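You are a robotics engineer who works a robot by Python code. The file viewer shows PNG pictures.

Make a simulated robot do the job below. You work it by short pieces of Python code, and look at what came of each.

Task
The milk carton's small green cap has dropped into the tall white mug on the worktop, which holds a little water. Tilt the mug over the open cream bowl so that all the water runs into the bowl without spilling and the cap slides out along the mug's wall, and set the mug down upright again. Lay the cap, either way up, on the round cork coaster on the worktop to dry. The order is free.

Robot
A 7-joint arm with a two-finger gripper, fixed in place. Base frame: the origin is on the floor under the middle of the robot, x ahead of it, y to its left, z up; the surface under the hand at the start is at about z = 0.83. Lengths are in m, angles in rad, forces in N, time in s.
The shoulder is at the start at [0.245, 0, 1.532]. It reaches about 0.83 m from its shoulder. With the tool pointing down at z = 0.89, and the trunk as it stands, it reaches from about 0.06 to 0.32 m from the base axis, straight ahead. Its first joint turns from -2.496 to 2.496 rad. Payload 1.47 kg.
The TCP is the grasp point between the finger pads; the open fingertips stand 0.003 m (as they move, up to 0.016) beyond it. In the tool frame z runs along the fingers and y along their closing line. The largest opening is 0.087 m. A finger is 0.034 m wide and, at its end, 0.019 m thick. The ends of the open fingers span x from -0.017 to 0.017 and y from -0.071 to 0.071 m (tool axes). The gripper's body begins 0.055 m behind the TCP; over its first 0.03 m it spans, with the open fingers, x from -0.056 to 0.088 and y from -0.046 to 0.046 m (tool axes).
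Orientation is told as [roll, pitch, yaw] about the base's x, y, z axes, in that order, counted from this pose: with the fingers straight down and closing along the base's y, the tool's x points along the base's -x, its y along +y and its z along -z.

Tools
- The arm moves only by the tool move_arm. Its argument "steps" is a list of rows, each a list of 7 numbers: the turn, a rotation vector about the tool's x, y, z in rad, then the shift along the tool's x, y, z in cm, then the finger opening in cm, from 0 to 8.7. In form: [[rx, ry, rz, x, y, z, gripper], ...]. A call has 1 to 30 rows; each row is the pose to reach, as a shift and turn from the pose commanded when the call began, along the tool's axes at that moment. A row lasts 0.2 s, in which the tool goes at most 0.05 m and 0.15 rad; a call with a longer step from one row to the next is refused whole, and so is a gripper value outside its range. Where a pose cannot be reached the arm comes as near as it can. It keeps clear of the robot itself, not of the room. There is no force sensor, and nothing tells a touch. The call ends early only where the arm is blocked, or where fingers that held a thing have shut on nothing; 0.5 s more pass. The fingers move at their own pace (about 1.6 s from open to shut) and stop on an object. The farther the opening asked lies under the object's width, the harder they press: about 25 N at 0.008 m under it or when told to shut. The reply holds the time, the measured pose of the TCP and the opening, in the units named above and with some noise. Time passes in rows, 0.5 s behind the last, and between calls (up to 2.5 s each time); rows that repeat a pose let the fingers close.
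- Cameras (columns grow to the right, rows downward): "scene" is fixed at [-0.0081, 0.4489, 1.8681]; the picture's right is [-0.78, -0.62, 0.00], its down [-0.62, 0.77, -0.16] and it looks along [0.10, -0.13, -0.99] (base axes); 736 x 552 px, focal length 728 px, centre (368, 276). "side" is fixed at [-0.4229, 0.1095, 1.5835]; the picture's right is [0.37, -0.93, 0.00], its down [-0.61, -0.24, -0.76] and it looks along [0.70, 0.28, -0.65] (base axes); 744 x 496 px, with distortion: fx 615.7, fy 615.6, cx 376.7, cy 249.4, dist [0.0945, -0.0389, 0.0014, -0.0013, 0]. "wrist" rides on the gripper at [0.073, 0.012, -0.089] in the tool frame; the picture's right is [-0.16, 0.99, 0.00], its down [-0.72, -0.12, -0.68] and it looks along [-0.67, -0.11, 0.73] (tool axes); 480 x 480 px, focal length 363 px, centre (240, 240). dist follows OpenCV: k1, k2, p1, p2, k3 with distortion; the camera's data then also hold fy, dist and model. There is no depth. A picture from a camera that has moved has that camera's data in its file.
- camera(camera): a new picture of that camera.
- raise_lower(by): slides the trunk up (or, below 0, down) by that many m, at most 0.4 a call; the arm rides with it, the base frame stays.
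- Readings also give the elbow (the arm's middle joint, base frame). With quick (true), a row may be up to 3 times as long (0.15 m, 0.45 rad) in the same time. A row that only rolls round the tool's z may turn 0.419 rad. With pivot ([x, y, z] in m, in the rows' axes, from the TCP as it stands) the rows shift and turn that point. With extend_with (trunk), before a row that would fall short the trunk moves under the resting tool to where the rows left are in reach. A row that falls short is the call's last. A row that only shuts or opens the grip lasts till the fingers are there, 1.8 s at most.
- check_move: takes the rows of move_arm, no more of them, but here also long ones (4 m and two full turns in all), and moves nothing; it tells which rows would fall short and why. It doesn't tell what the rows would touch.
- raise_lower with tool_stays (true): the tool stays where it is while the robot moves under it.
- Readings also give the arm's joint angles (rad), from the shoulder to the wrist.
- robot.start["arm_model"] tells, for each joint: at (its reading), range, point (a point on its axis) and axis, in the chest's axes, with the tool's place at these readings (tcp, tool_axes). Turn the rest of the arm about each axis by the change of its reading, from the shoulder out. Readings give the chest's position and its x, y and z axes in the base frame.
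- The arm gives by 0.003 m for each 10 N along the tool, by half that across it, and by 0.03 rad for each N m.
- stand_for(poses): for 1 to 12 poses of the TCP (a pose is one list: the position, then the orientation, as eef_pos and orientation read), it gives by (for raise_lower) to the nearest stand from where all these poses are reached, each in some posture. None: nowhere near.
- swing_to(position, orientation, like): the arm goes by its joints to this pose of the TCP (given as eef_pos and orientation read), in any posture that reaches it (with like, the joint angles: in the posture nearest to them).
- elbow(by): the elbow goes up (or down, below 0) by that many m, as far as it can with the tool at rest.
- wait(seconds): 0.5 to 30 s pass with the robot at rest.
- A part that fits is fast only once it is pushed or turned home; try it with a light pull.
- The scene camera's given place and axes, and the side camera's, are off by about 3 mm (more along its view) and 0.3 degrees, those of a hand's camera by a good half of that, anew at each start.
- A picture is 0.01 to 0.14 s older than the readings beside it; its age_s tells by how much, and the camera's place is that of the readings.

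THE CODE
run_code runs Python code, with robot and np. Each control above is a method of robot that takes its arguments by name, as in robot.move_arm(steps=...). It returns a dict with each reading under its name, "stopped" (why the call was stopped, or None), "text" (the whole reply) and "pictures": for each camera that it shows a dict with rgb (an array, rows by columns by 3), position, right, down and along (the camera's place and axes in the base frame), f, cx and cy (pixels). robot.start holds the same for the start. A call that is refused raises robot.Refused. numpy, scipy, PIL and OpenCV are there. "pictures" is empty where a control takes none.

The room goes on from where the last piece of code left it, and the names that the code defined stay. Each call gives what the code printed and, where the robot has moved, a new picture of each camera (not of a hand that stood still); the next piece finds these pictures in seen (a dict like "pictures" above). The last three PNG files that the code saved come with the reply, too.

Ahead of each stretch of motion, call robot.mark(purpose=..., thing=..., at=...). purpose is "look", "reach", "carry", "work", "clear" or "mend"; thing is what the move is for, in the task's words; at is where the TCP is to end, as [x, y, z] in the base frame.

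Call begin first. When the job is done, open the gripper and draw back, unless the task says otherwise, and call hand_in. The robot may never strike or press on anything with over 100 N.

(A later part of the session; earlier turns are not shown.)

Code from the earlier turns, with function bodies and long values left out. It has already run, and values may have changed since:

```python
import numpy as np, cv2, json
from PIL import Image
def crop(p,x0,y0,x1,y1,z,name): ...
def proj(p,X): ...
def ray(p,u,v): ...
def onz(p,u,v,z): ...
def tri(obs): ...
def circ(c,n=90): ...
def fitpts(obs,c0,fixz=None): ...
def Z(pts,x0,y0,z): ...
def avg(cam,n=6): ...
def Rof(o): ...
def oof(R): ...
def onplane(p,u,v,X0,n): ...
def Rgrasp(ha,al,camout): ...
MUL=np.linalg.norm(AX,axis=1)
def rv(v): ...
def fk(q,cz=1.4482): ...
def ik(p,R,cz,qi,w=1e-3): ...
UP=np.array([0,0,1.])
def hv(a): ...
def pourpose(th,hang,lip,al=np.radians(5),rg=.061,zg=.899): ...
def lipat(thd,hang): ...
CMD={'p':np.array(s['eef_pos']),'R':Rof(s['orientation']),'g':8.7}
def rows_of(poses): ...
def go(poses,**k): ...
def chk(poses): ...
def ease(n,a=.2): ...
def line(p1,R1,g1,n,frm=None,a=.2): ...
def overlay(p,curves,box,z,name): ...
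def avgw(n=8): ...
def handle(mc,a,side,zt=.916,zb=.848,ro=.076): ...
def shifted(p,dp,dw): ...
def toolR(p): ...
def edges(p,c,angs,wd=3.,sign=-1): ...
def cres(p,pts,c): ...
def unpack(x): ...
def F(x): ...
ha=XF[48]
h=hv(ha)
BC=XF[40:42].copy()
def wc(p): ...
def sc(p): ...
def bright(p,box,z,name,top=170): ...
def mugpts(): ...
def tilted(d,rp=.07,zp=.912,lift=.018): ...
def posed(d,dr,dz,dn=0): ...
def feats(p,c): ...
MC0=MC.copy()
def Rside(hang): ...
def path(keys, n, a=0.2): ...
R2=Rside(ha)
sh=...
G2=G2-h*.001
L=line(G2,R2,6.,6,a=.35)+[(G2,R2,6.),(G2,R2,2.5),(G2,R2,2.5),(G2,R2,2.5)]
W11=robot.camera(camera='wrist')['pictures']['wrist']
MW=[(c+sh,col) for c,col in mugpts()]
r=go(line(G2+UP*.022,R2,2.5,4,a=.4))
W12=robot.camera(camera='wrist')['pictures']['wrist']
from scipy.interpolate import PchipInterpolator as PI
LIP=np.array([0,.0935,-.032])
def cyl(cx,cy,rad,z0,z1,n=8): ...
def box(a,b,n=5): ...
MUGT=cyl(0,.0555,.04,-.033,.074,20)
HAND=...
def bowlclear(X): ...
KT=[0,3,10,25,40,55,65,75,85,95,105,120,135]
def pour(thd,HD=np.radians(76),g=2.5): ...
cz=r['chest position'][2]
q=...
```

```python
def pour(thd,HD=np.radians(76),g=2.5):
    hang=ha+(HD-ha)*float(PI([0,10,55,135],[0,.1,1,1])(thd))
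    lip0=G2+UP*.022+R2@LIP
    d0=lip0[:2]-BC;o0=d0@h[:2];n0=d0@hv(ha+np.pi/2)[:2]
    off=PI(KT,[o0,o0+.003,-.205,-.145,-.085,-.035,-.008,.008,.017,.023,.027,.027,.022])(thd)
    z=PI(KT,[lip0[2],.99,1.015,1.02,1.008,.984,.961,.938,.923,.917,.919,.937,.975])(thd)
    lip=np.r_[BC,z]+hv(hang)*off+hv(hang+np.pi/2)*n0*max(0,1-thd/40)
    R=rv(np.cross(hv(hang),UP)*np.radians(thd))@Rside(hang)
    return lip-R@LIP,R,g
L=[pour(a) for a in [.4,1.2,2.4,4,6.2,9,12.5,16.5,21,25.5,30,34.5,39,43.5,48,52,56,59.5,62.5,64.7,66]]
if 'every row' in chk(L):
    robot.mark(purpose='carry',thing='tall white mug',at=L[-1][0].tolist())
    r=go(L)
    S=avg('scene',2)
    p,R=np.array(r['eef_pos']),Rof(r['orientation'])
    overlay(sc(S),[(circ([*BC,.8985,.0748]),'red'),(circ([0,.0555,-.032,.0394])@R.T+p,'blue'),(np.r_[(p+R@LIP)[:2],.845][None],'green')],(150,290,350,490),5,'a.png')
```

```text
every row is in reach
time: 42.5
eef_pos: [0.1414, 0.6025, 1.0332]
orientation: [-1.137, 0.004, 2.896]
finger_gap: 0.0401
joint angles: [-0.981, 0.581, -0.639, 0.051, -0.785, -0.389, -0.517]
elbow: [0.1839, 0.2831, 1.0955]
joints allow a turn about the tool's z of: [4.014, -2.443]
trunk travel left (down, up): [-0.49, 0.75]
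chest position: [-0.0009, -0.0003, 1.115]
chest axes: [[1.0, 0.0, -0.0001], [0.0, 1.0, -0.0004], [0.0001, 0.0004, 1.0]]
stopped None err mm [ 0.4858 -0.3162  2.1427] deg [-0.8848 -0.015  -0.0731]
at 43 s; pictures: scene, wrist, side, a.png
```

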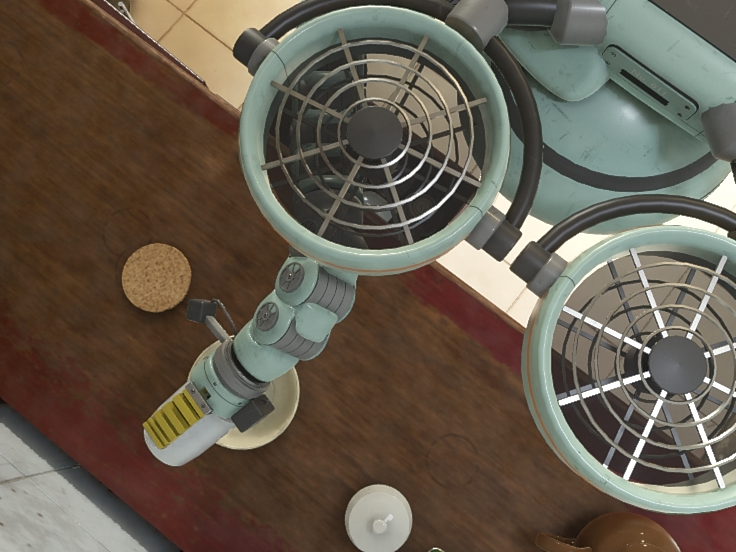

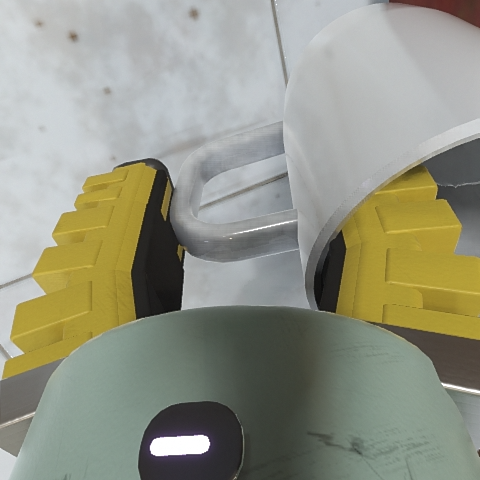

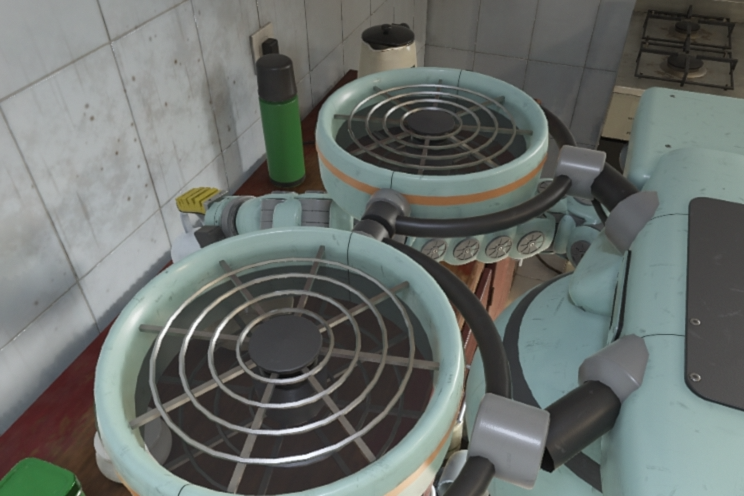

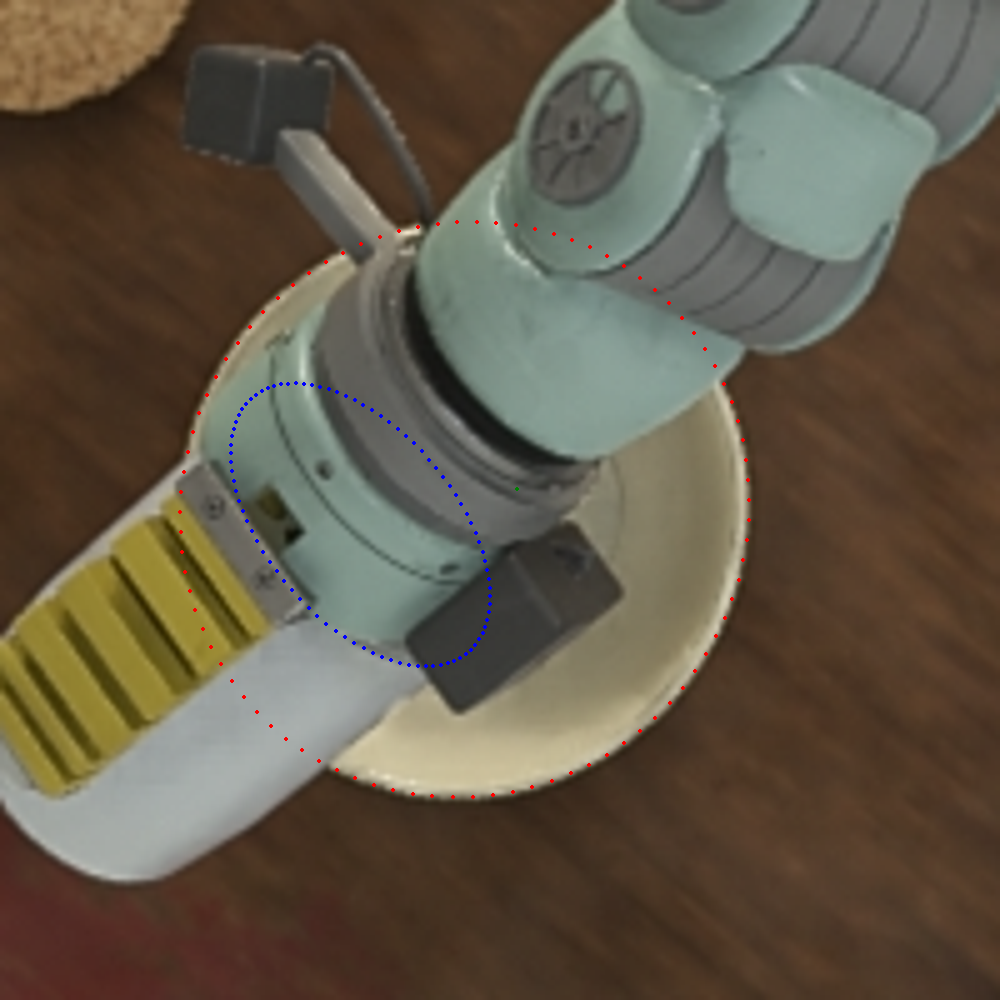

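```python
q=np.array(r['joint angles']);cz=r['chest position'][2]
print(fk(q,cz)[0],fk(q,cz)[2][3]);low=9
for thd in range(66,126,4):
    p,R,_=pour(thd);q,e=ik(p,R,cz,q);pts=fk(q,cz)[2]
    print(thd,round(e,4),np.degrees(q*MUL).round(),'elb',pts[3].round(3),pts[4].round(3),pts[5].round(3))
    if thd<=98: low=min(low,pts[2:6,2].min())
L=[pour(66+32*t) for t in ease(28,.1)]
if 'every row' in chk(L) and low>.92:
    robot.mark(purpose='work',thing='tall white mug',at=L[-1][0].tolist())
    r=go(L)
    S=avg('scene',2);crop(S,150,290,350,490,5,'a.png')
```

```text
[0.1777 0.5855 1.0247] [0.1889 0.2735 1.1083]
66 0.0 [-73.  96. -56.  15. -48. -68. -33.] elb [0.15  0.289 1.104] [0.121 0.323 1.119] [0.101 0.441 1.105]
70 0.0 [-71.  91. -61.  14. -58. -65. -28.] elb [0.15  0.286 1.089] [0.119 0.32  1.101] [0.1   0.438 1.088]
74 0.0 [-70.  86. -65.  14. -69. -64. -23.] elb [0.149 0.283 1.072] [0.117 0.316 1.083] [0.099 0.435 1.071]
78 0.0 [-68.  79. -68.  15. -81. -62. -19.] elb [0.147 0.278 1.055] [0.115 0.311 1.063] [0.098 0.43  1.055]
82 0.0 [-68.  72. -71.  16. -93. -61. -15.] elb [0.145 0.273 1.037] [0.112 0.306 1.044] [0.097 0.426 1.04 ]
86 0.0 [ -68.   64.  -72.   18. -105.  -59.  -12.] elb [0.14  0.268 1.018] [0.108 0.301 1.025] [0.096 0.421 1.026]
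90 0.0 [ -70.   58.  -71.   21. -116.  -57.   -9.] elb [0.133 0.263 1.   ] [0.102 0.297 1.006] [0.095 0.417 1.012]
94 0.0 [ -72.   52.  -68.   25. -125.  -54.   -6.] elb [0.126 0.258 0.983] [0.096 0.293 0.989] [0.094 0.413 1.   ]
98 0.0 [ -75.   49.  -64.   28. -132.  -51.   -2.] elb [0.118 0.254 0.967] [0.09  0.291 0.972] [0.093 0.41  0.989]
102 0.0 [ -78.   47.  -59.   31. -138.  -50.    4.] elb [0.113 0.251 0.951] [0.086 0.289 0.955] [0.092 0.407 0.978]
106 0.0 [ -81.   45.  -54.   34. -144.  -49.   11.] elb [0.109 0.249 0.936] [0.083 0.288 0.939] [0.091 0.404 0.968]
110 0.0 [ -84.   43.  -49.   36. -150.  -49.   17.] elb [0.108 0.246 0.924] [0.083 0.286 0.924] [0.091 0.401 0.959]
114 0.0 [ -86.   42.  -45.   36. -154.  -50.   23.] elb [0.108 0.245 0.913] [0.084 0.286 0.912] [0.09  0.399 0.952]
118 0.0 [ -88.   42.  -41.   37. -159.  -52.   29.] elb [0.11  0.245 0.905] [0.087 0.286 0.903] [0.09  0.398 0.946]
122 0.0 [ -90.   41.  -37.   37. -162.  -55.   34.] elb [0.113 0.245 0.898] [0.09  0.286 0.894] [0.09  0.398 0.94 ]
every row is in reach
time: 52.7
eef_pos: [0.1369, 0.5856, 1.0144]
orientation: [-1.708, 0.002, 2.894]
finger_gap: 0.0399
joint angles: [-1.63, 0.26, -0.311, 0.288, -1.656, -0.204, -0.55]
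elbow: [0.1218, 0.2398, 0.9239]
joints allow a turn about the tool's z of: [3.491, -2.793]
trunk travel left (down, up): [-0.49, 0.75]
chest position: [-0.0008, -0.0004, 1.1155]
chest axes: [[1.0, 0.0, 0.0], [0.0, 1.0, -0.0005], [0.0, 0.0005, 1.0]]
stopped None err mm [0.3379 0.2391 0.1306] deg [-0.1625 -0.0773 -0.1862]
at 54 s; pictures: scene, wrist, side, a.png
```

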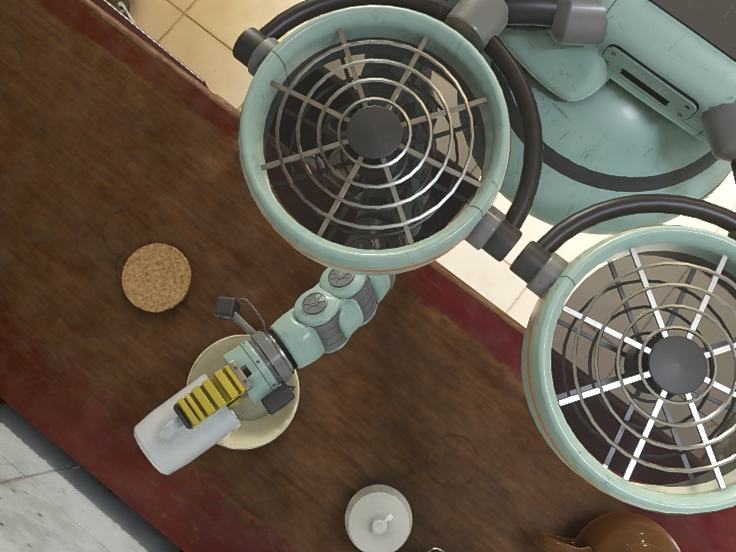

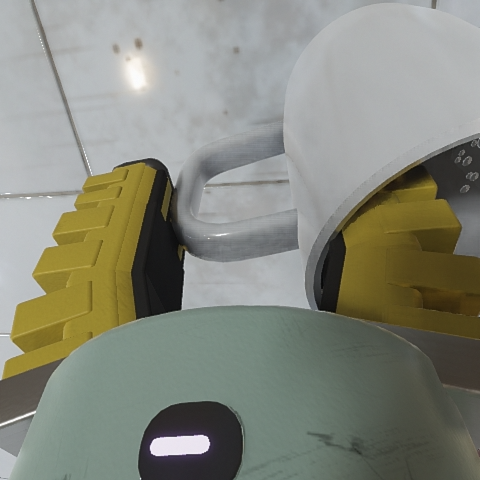

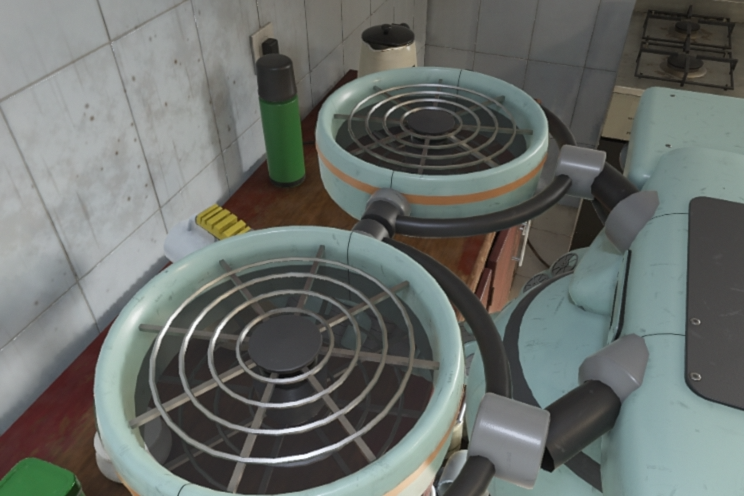

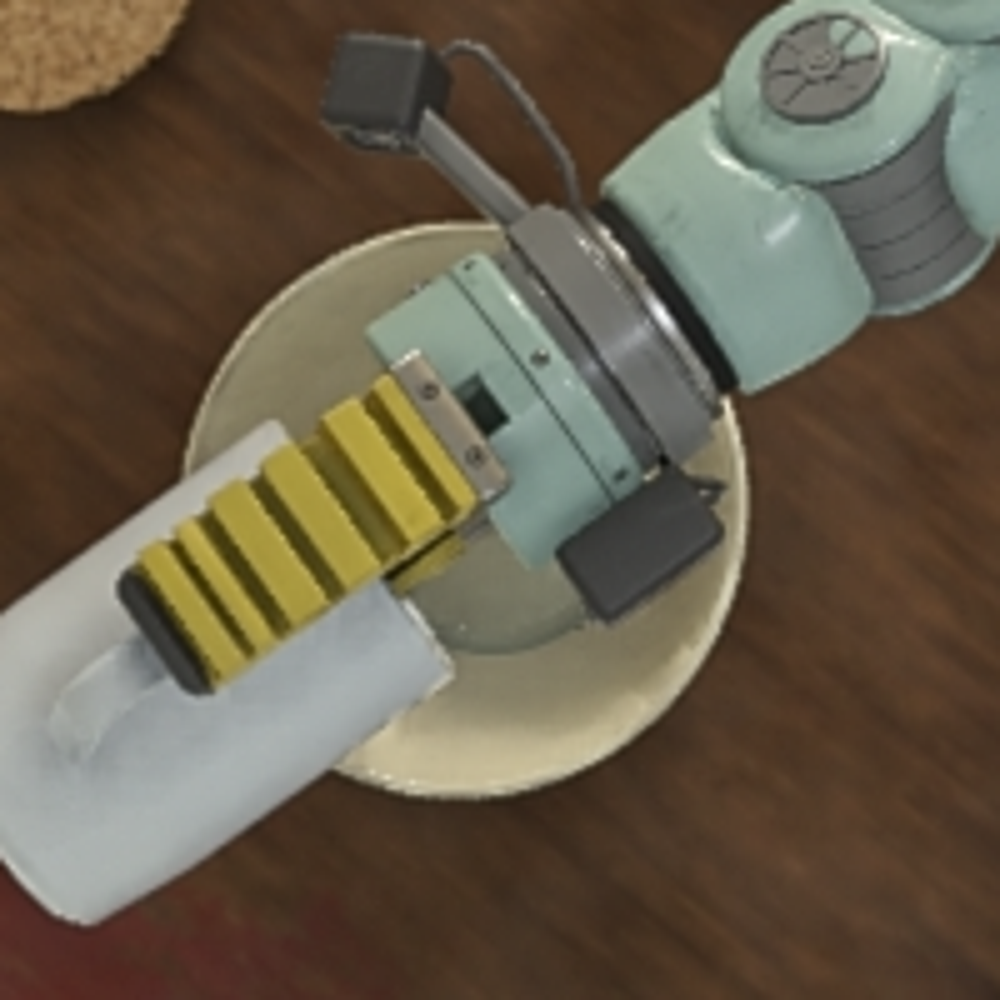

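```python
def avgf(cam,n):
    return np.mean([robot.camera(camera=cam)['pictures'][cam]['rgb'].astype(float) for _ in range(n)],0)
def sidezoom(n=6):
    im=avgf('side',n)[255:385,165:345]
    im=(np.clip((im-15)/80,0,1)*255).astype(np.uint8);Image.fromarray(im).resize((1080,780),Image.BICUBIC).save('b.png')
sidezoom()
bright(seen['wrist'],(330,90,480,320),4,'c.png')
for dz in (0,.05,.08):
  q=np.array(r['joint angles']);cz=r['chest position'][2]+dz
  for thd in range(98,130,6):
    p,R,_=pour(thd);q,e=ik(p,R,cz,q);pts=fk(q,cz)[2]
    print(dz,thd,round(e,4),np.degrees(q*MUL).round(),'elb',pts[3].round(3),pts[4].round(3),pts[5].round(3))
```

```text
0 98 0.0 [-93.  54. -41.  62. -94. -42. -36.] elb [0.086 0.257 0.945] [0.069 0.294 0.968] [0.093 0.41  0.989]
0 104 0.0 [-102.   52.  -26.   62.  -98.  -39.  -24.] elb [0.082 0.254 0.923] [0.064 0.292 0.944] [0.092 0.406 0.973]
0 110 0.0 [-110.   50.  -13.   54. -113.  -40.    1.] elb [0.086 0.251 0.906] [0.065 0.291 0.918] [0.091 0.401 0.959]
0 116 0.0 [-112.   48.   -7.   47. -127.  -44.   21.] elb [0.095 0.248 0.896] [0.074 0.29  0.9  ] [0.09  0.399 0.949]
0 122 0.0 [-113.   46.   -4.   43. -138.  -50.   34.] elb [0.103 0.247 0.889] [0.082 0.289 0.888] [0.09  0.398 0.94 ]
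0 128 0.0 [-113.   45.   -2.   40. -145.  -55.   41.] elb [0.108 0.246 0.885] [0.089 0.289 0.882] [0.09  0.397 0.935]
0.05 98 0.0 [-105.   50.  -20.   52.  -99.  -41.  -12.] elb [0.089 0.253 0.96 ] [0.068 0.293 0.971] [0.093 0.41  0.989]
0.05 104 0.0 [-109.   48.  -12.   42. -118.  -44.   15.] elb [0.095 0.248 0.946] [0.073 0.29  0.947] [0.092 0.406 0.973]
0.05 110 0.0 [-110.   45.   -8.   36. -131.  -49.   31.] elb [0.102 0.244 0.936] [0.081 0.285 0.929] [0.091 0.401 0.959]
0.05 116 0.0 [-111.   43.   -6.   33. -140.  -55.   41.] elb [0.108 0.241 0.929] [0.088 0.282 0.918] [0.09  0.399 0.949]
0.05 122 0.0 [-111.   43.   -4.   30. -146.  -62.   47.] elb [0.113 0.24  0.925] [0.094 0.281 0.911] [0.09  0.398 0.94 ]
0.05 128 0.0 [-111.   42.   -3.   28. -151.  -68.   51.] elb [0.116 0.24  0.923] [0.098 0.28  0.907] [0.09  0.397 0.935]
0.08 98 0.0001 [-105.   47.  -18.   37. -118.  -45.   15.] elb [0.098 0.251 0.979] [0.075 0.292 0.975] [0.093 0.41  0.989]
0.08 104 0.0 [-106.   45.  -13.   30. -132.  -50.   32.] elb [0.104 0.247 0.968] [0.083 0.287 0.957] [0.092 0.406 0.973]
0.08 110 0.0 [-107.   43.  -11.   26. -140.  -57.   42.] elb [0.11  0.243 0.96 ] [0.089 0.282 0.943] [0.091 0.401 0.959]
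0.08 116 0.0 [-108.   42.   -9.   23. -147.  -64.   49.] elb [0.114 0.241 0.955] [0.095 0.279 0.935] [0.09  0.399 0.949]
0.08 122 0.0 [-108.   42.   -8.   19. -151.  -71.   53.] elb [0.118 0.241 0.953] [0.1   0.278 0.93 ] [0.09  0.398 0.94 ]
0.08 128 0.0 [-108.   41.   -6.   17. -155.  -78.   56.] elb [0.12  0.241 0.952] [0.103 0.277 0.928] [0.09  0.397 0.935]
at 55 s; pictures: b.png, c.png
```

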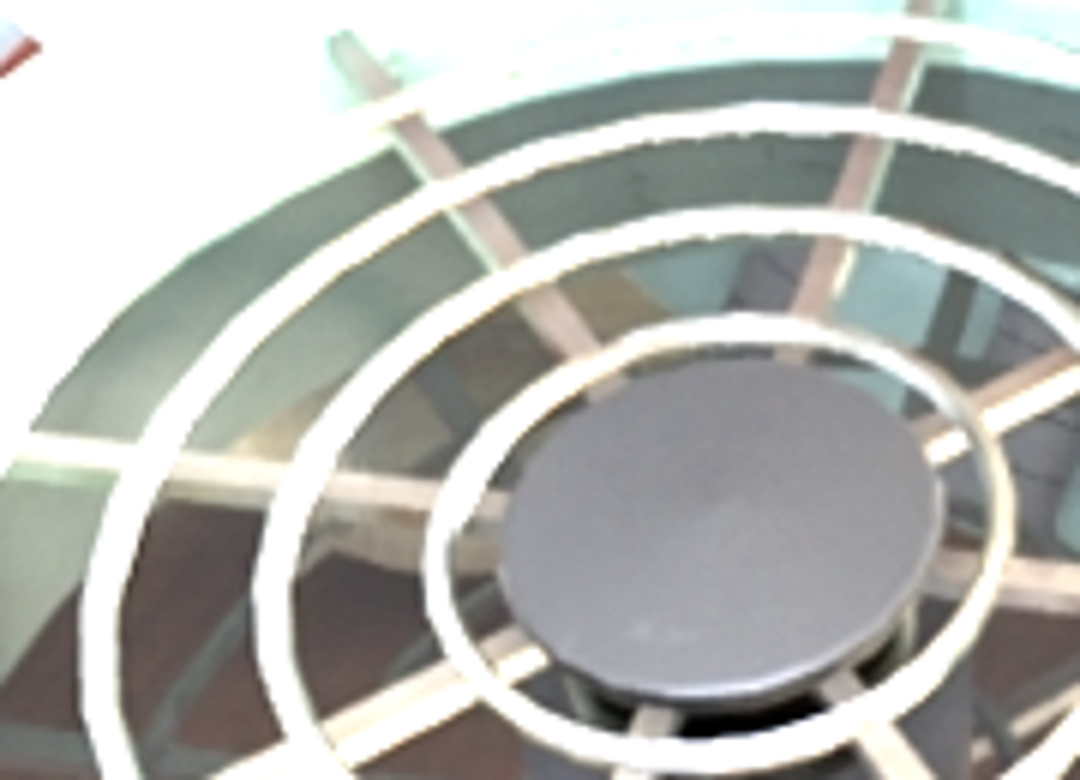

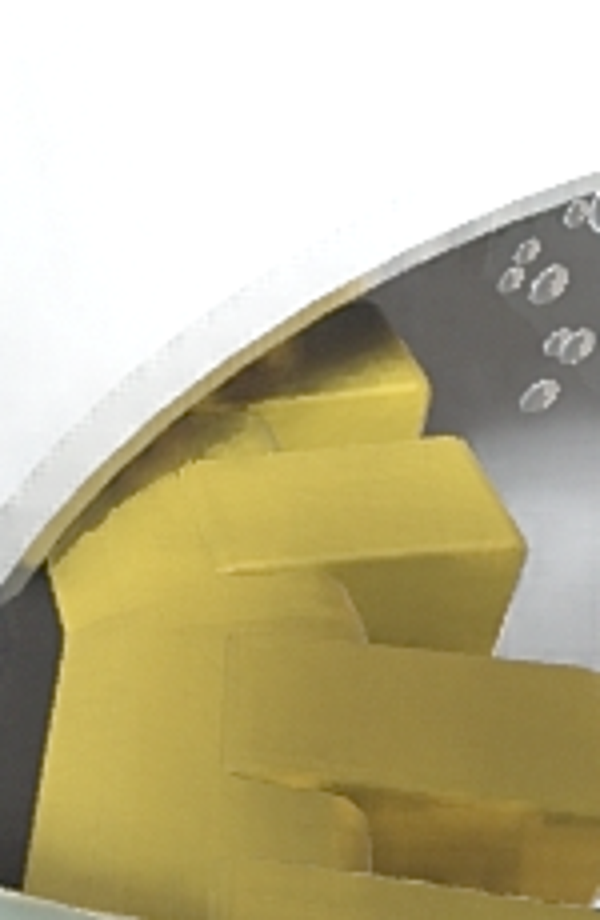

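```python
robot.mark(purpose='work',thing='tall white mug',at=pour(119)[0].tolist())
r=robot.raise_lower(by=.09,tool_stays=True);print(r['text'])
print((np.array(r['eef_pos'])-CMD['p'])*1000)
L=[pour(98+21*t) for t in ease(16,.2)]
if r['elbow'][2]>.955 and np.linalg.norm(np.array(r['eef_pos'])-CMD['p'])<.005 and 'every row' in chk(L):
    r=go(L)
S=avg('scene',2);crop(S,150,290,350,490,5,'a.png')
```

```text
time: 56.8
eef_pos: [0.1375, 0.5863, 1.0131]
orientation: [-1.708, 0.0, 2.894]
finger_gap: 0.0399
joint angles: [-1.892, 0.241, -0.077, 0.239, -1.761, -0.218, -0.012]
elbow: [0.1371, 0.2331, 0.9636]
trunk travel left (down, up): [-0.58, 0.66]
chest position: [0.0005, -0.0013, 1.2071]
chest axes: [[1.0, 0.0, -0.0002], [0.0, 1.0, -0.0004], [0.0002, 0.0004, 1.0]]
[ 0.9379  0.9391 -1.1694]
every row is in reach
time: 60.5
eef_pos: [0.1276, 0.5531, 1.0325]
orientation: [-2.07, -0.001, 2.899]
finger_gap: 0.0399
joint angles: [-2.21, 0.236, 0.122, 0.169, -2.194, -0.314, 0.689]
elbow: [0.1419, 0.2183, 0.9442]
joints allow a turn about the tool's z of: [2.269, -2.094]
trunk travel left (down, up): [-0.58, 0.66]
chest position: [0.0005, -0.0013, 1.2072]
chest axes: [[1.0, 0.0, -0.0001], [0.0, 1.0, -0.0004], [0.0001, 0.0004, 1.0]]
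stopped None err mm [-0.8366  0.3288 -0.1632] deg [-0.3722  0.1515  0.1007]
at 60 s; pictures: scene, wrist, side, a.png
```

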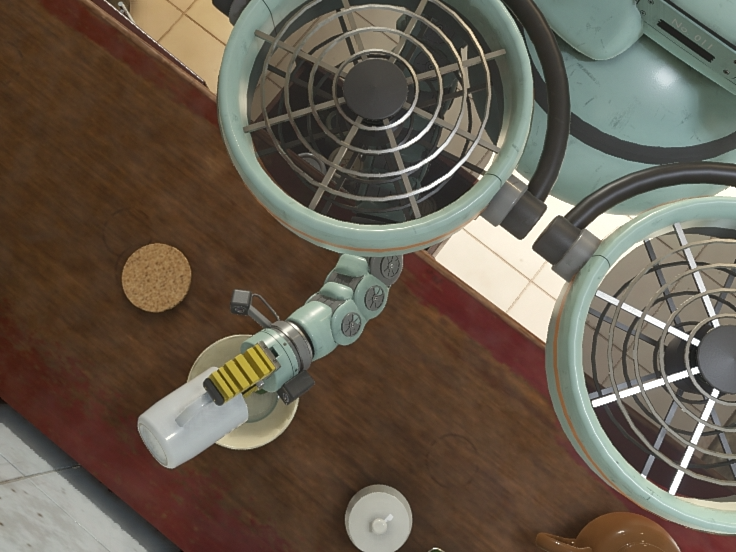

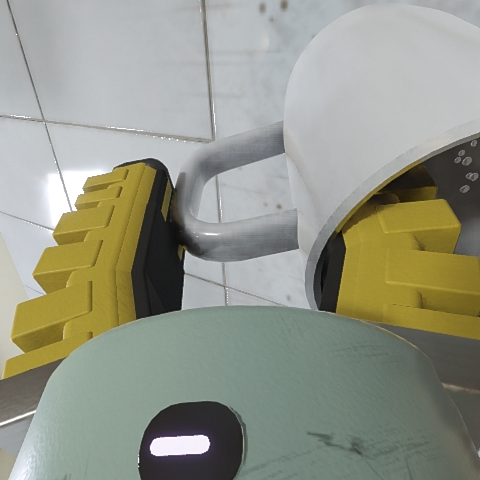

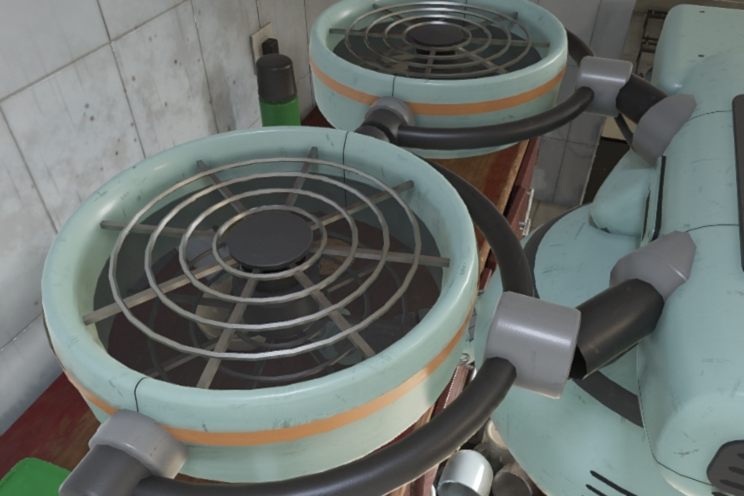

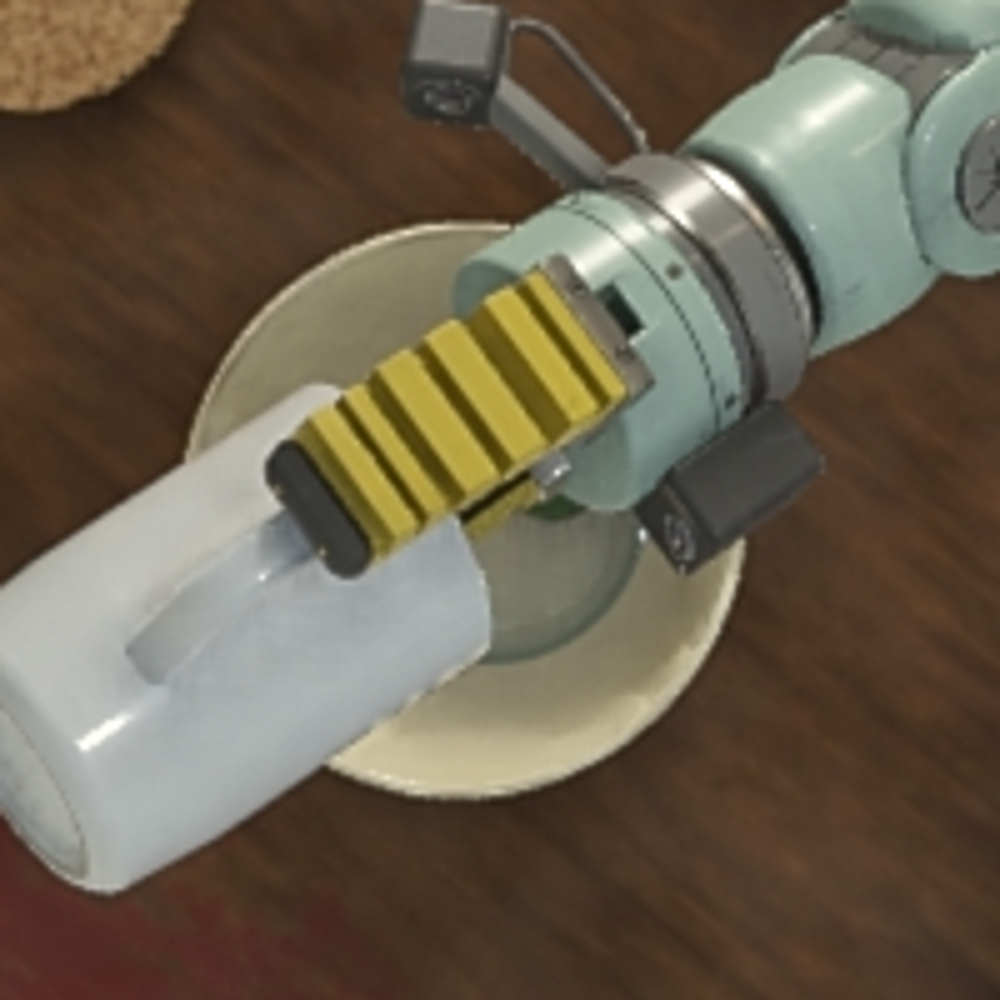

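```python
S2=avg('scene',2)
print('change in bowl',np.abs(S2['rgb'][385:430,245:285].astype(float)-S['rgb'][385:430,245:285]).mean())
G2old=G2.copy();G2=np.r_[MC0,.904]+h*.0555
L=[pour(a) for a in [117.5,114.5,110,105,99.5,94,88.5,83,77.5,72,66,60,54,48,42,36,30,24.5,19.5,15,11,7.8,5.3,3.4,2,1,.35,0]]
print(min(bowlclear(MUGT@R.T+p) for p,R,_ in L))
if 'every row' in chk(L):
    robot.mark(purpose='carry',thing='tall white mug',at=G2.tolist())
    r=go(L)
    W13=robot.camera(camera='wrist')['pictures']['wrist']
    Image.fromarray(np.hstack([W12['rgb'],W13['rgb']])).resize((1440,720),Image.BICUBIC).save('b.png')
    S=avg('scene',3);crop(S,180,325,310,455,8,'a.png')
```

```text
change in bowl 0.5981481481481481
0.016025972568593394
would fall short: row 24, 25 (row 24: joint 3, 6 at its end (1 is at the shoulder); short by 0.014 m and 0.017 rad; another posture of the arm reaches the last pose; with extend_with the robot looks for a place from which the rows are in reach)
at 60 s; pictures: scene, wrist, side
```

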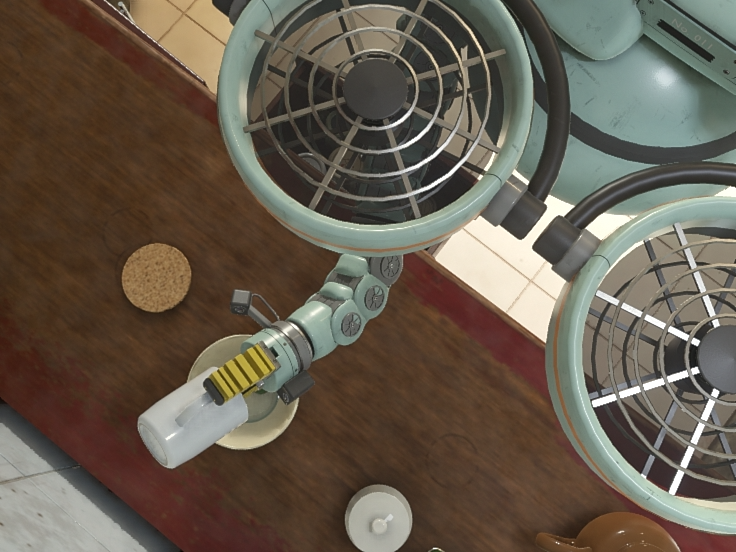

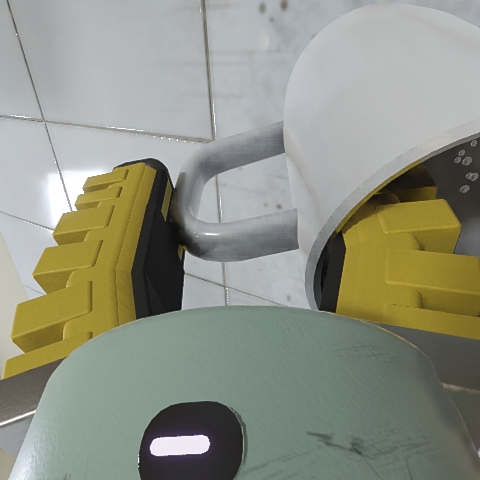

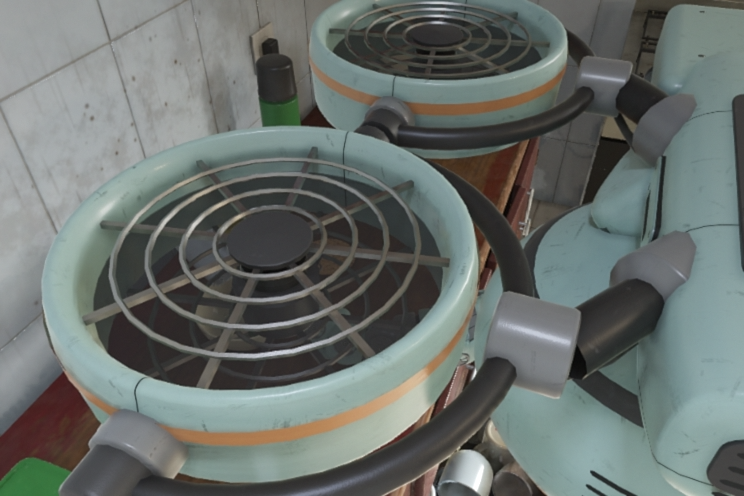

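```python
r=robot.wait(seconds=1.5)
S3=avg('scene',2)
print('change in bowl',np.abs(S2['rgb'][385:430,245:285].astype(float)-S3['rgb'][385:430,245:285]).mean())
Image.fromarray(np.hstack([S2['rgb'][380:440,235:295],S3['rgb'][380:440,235:295]])).resize((1200,600),Image.BICUBIC).save('c.png')
G2=np.r_[MC0,.904]+h*(.0555+.012)
def back(thd):
    p,R,g=pour(thd)
    return p-UP*float(PI([0,1,3,6,11,20,30,140],[.006,.012,.021,.025,.02,.008,0,0])(thd)),R,g
L=[back(a) for a in [117.5,114.5,110,105,99.5,94,88.5,83,77.5,72,66,60,54,48,42,36,30,24.5,19.5,15,11,7.8,5.3,3.4,2,1,.35,0]]
print([round(bowlclear(MUGT@R.T+p),3) for p,R,_ in L]);print(np.array([p for p,_,_ in L[-12:]]))
if 'every row' in chk(L):
    robot.mark(purpose='carry',thing='tall white mug',at=G2.tolist())
    r=go(L)
    W13=robot.camera(camera='wrist')['pictures']['wrist']
    Image.fromarray(np.hstack([W12['rgb'],W13['rgb']])).resize((1440,720),Image.BICUBIC).save('b.png')
    S=avg('scene',3);crop(S,180,325,310,455,8,'a.png')
```

```text
change in bowl 2.5833333333333335
[np.float64(0.032), np.float64(0.027), np.float64(0.021), np.float64(0.018), np.float64(0.016), np.float64(0.016), np.float64(0.018), np.float64(0.017), np.float64(0.018), np.float64(0.019), np.float64(0.019), np.float64(0.019), np.float64(0.023), np.float64(0.025), np.float64(0.027), np.float64(0.026), np.float64(0.026), np.float64(0.033), np.float64(0.031), np.float64(0.022), np.float64(0.028), np.float64(0.057), np.float64(0.088), np.float64(0.104), np.float64(0.109), np.float64(0.112), np.float64(0.114), np.float64(0.114)]
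[[0.1134 0.5186 1.0371]
 [0.1031 0.5002 1.0264]
 [0.0935 0.4855 1.0119]
 [0.084  0.4717 0.9965]
 [0.0736 0.4557 0.9821]
 [0.0608 0.4337 0.9682]
 [0.0474 0.4096 0.954 ]
 [0.0402 0.3979 0.944 ]
 [0.038  0.3955 0.936 ]
 [0.0367 0.3944 0.9283]
 [0.036  0.394  0.9228]
 [0.0356 0.3939 0.92  ]]
every row is in reach
time: 63.7
eef_pos: [0.1379, 0.5851, 1.0142]
orientation: [-1.709, -0.002, 2.886]
finger_gap: 0.0399
joint angles: [-1.908, 0.243, -0.063, 0.239, -1.74, -0.22, -0.014]
elbow: [0.1372, 0.2309, 0.9631]
joints allow a turn about the tool's z of: [2.967, -4.189]
trunk travel left (down, up): [-0.581, 0.659]
chest position: [0.0006, -0.0012, 1.2072]
chest axes: [[1.0, 0.0, 0.0], [0.0, 1.0, -0.0004], [0.0, 0.0004, 1.0]]
stopped in row 7: the arm was blocked (arm near the robot's body); the commanded pose is now the measured one
stopped stopped in row 7: the arm was blocked (arm near the robot's body); the commanded pose is now the measured one err mm [102.2587 191.2281  94.2   ] deg [ 91.858  -34.2914   8.6417]
at 64 s; pictures: scene, wrist, side, c.png, b.png, a.png
```

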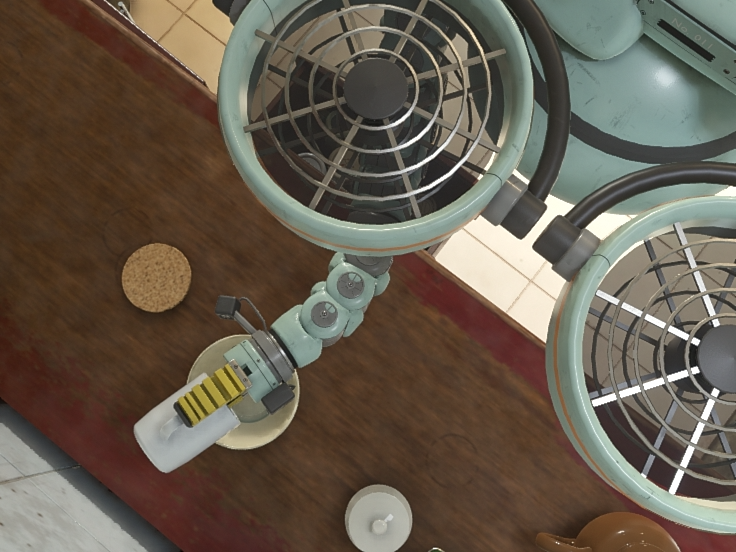

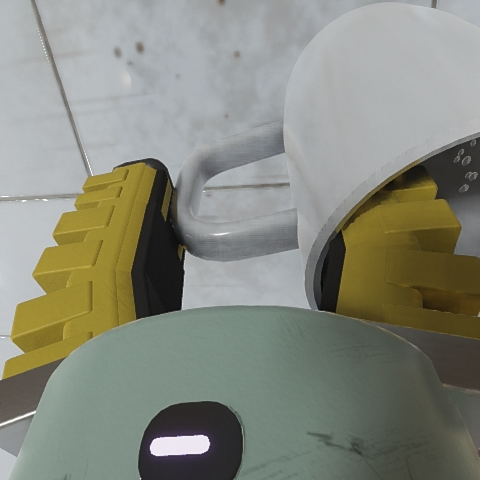

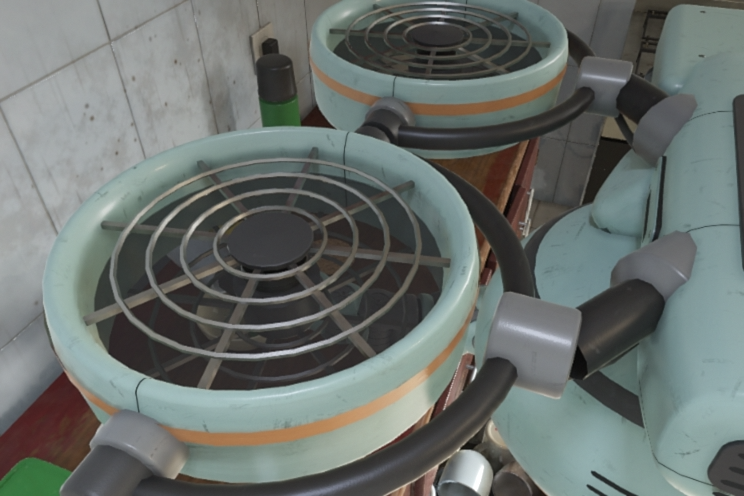

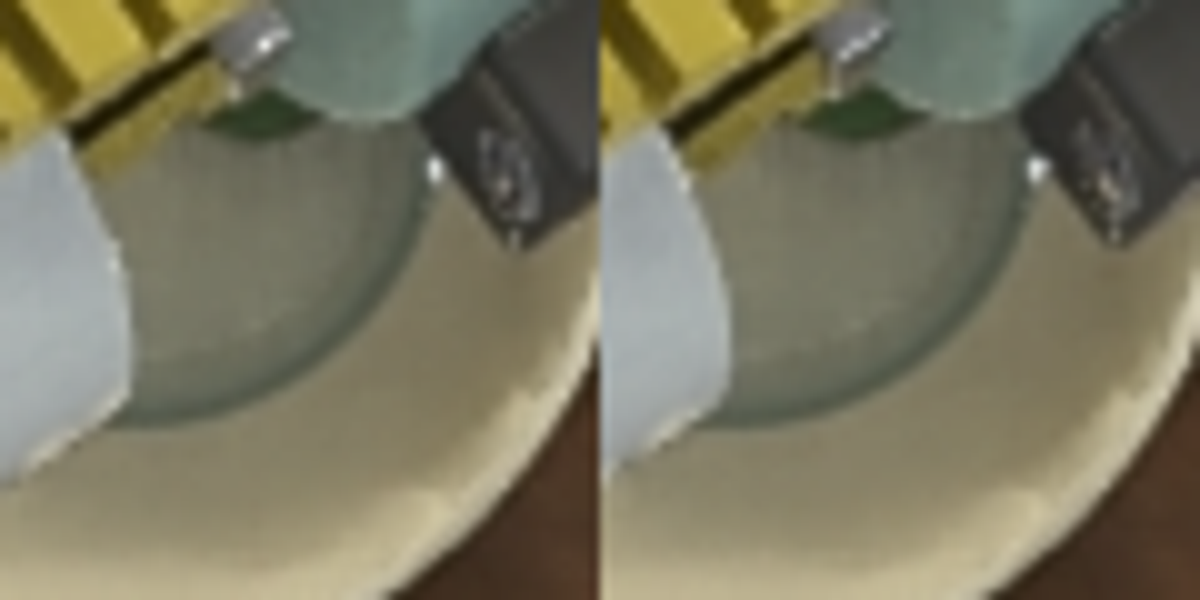

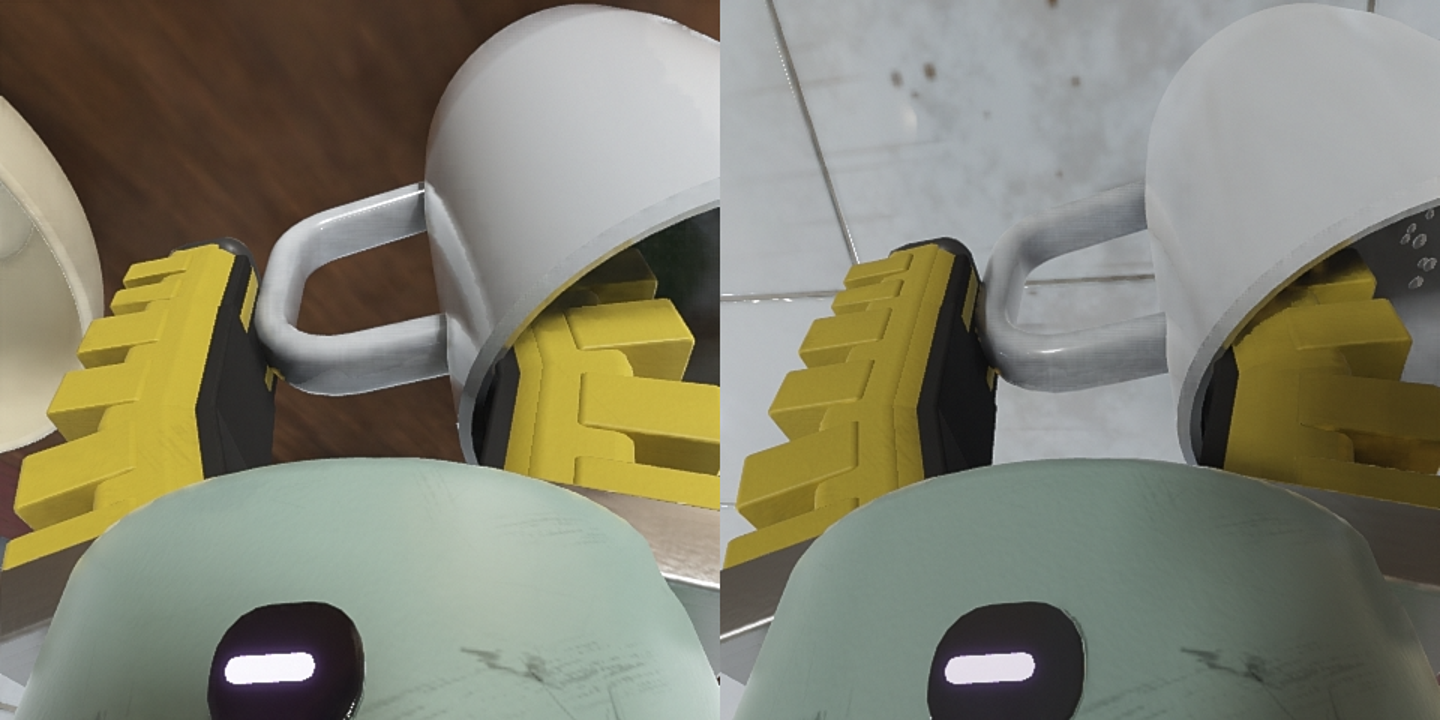

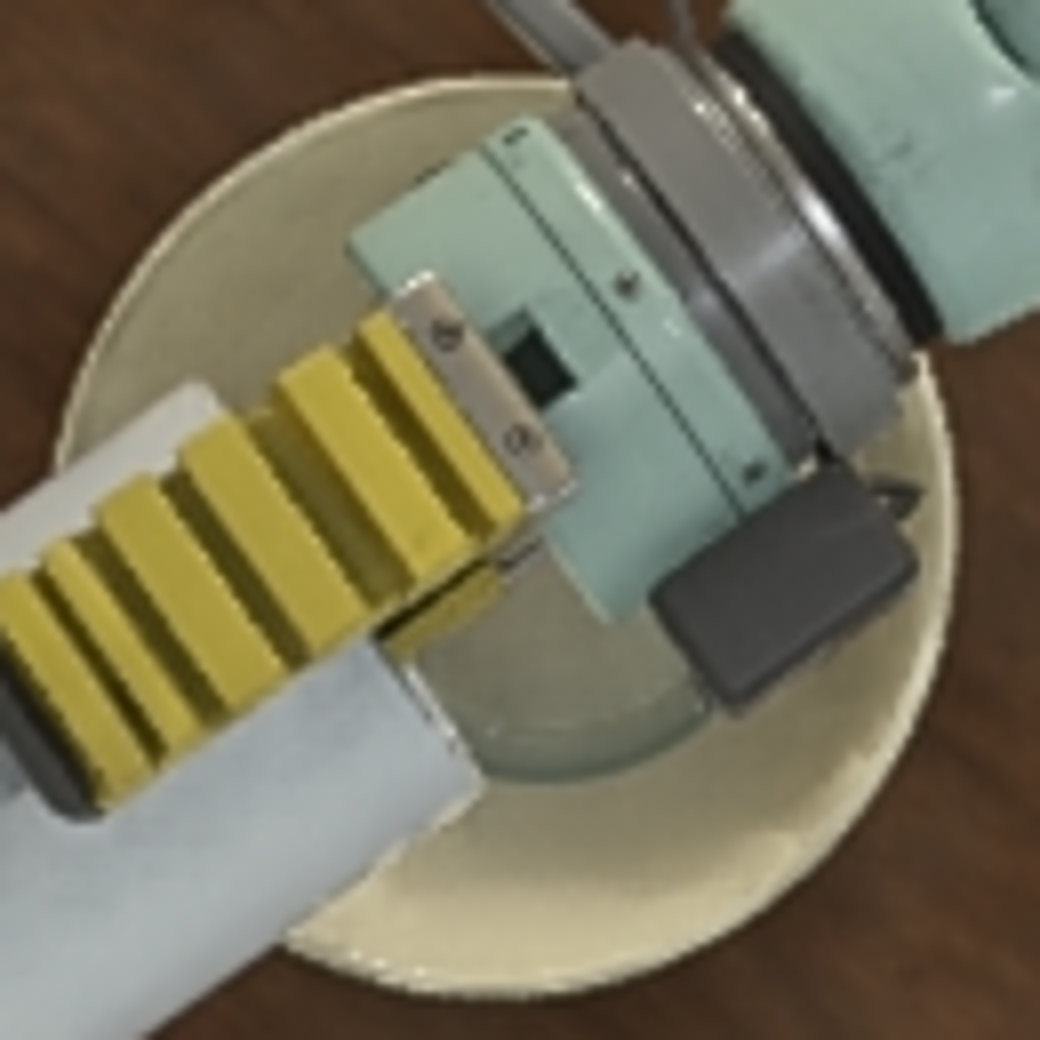

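```python
def sync(r): CMD.update(p=np.array(r['eef_pos']),R=Rof(r['orientation']))
sync(r)
robot.mark(purpose='mend',thing='tall white mug',at=CMD['p'].tolist())
r=robot.elbow(by=.04);print(r['text']);sync(r)
L=[back(a) for a in [96.5,94,90.5,86.5,82,77,72,66,60,54,48,42,36,30,24.5,19.5,15,11,7.8,5.3,3.4,2,1,.35,0]]
t=chk(L)
```

```text
time: 65.7
eef_pos: [0.1377, 0.5853, 1.0137]
orientation: [-1.71, -0.004, 2.888]
finger_gap: 0.0399
joint angles: [-1.171, 0.253, -0.499, 0.089, -2.552, -0.272, 0.318]
elbow: [0.1527, 0.2371, 1.0007]
trunk travel left (down, up): [-0.581, 0.659]
chest position: [-0.0014, 0.0008, 1.2066]
chest axes: [[1.0, 0.0, -0.0001], [0.0, 1.0, -0.0004], [0.0001, 0.0004, 1.0]]
every row is in reach
at 66 s; pictures: scene, wrist, side
```

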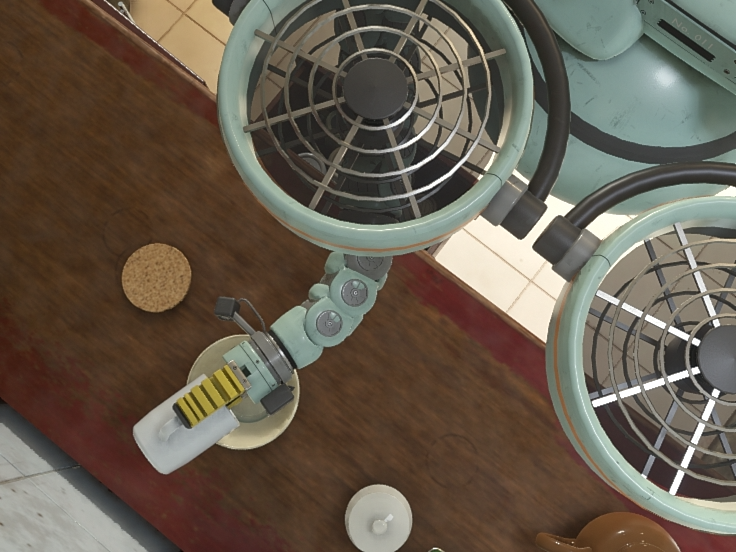

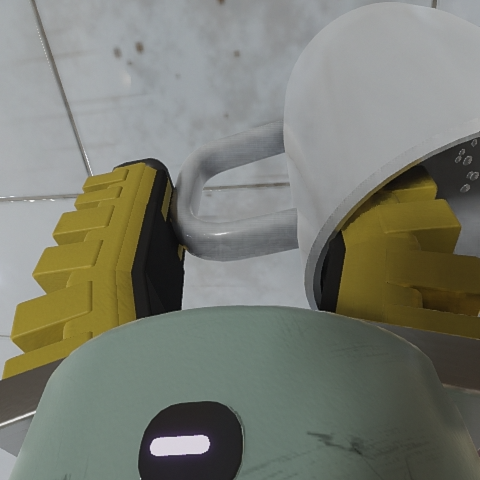

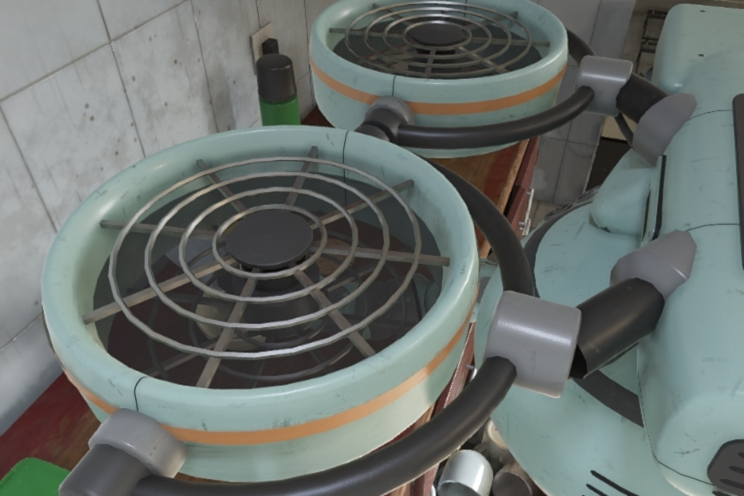

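```python
robot.mark(purpose='carry',thing='tall white mug',at=G2.tolist())
r=go(L)
if r['stopped']: sync(r)
W13=robot.camera(camera='wrist')['pictures']['wrist']
Image.fromarray(np.hstack([W12['rgb'],W13['rgb']])).resize((1440,720),Image.BICUBIC).save('b.png')
S=avg('scene',3);crop(S,180,325,310,455,8,'a.png')
```

```text
time: 71.4
eef_pos: [0.0348, 0.3954, 0.9206]
orientation: [0.002, -0.001, 2.678]
finger_gap: 0.0399
joint angles: [-1.152, 0.501, -0.602, 0.052, -0.063, -0.586, -0.335]
elbow: [0.1459, 0.2777, 1.1451]
joints allow a turn about the tool's z of: [3.491, -2.618]
trunk travel left (down, up): [-0.581, 0.659]
chest position: [0.0009, -0.0012, 1.205]
chest axes: [[1.0, 0.0, 0.0001], [0.0, 1.0, -0.0003], [-0.0001, 0.0003, 1.0]]
stopped None err mm [-0.8413  1.5281  0.6   ] deg [-0.077   0.1024 -0.1644]
at 71 s; pictures: scene, wrist, side, b.png, a.png
```

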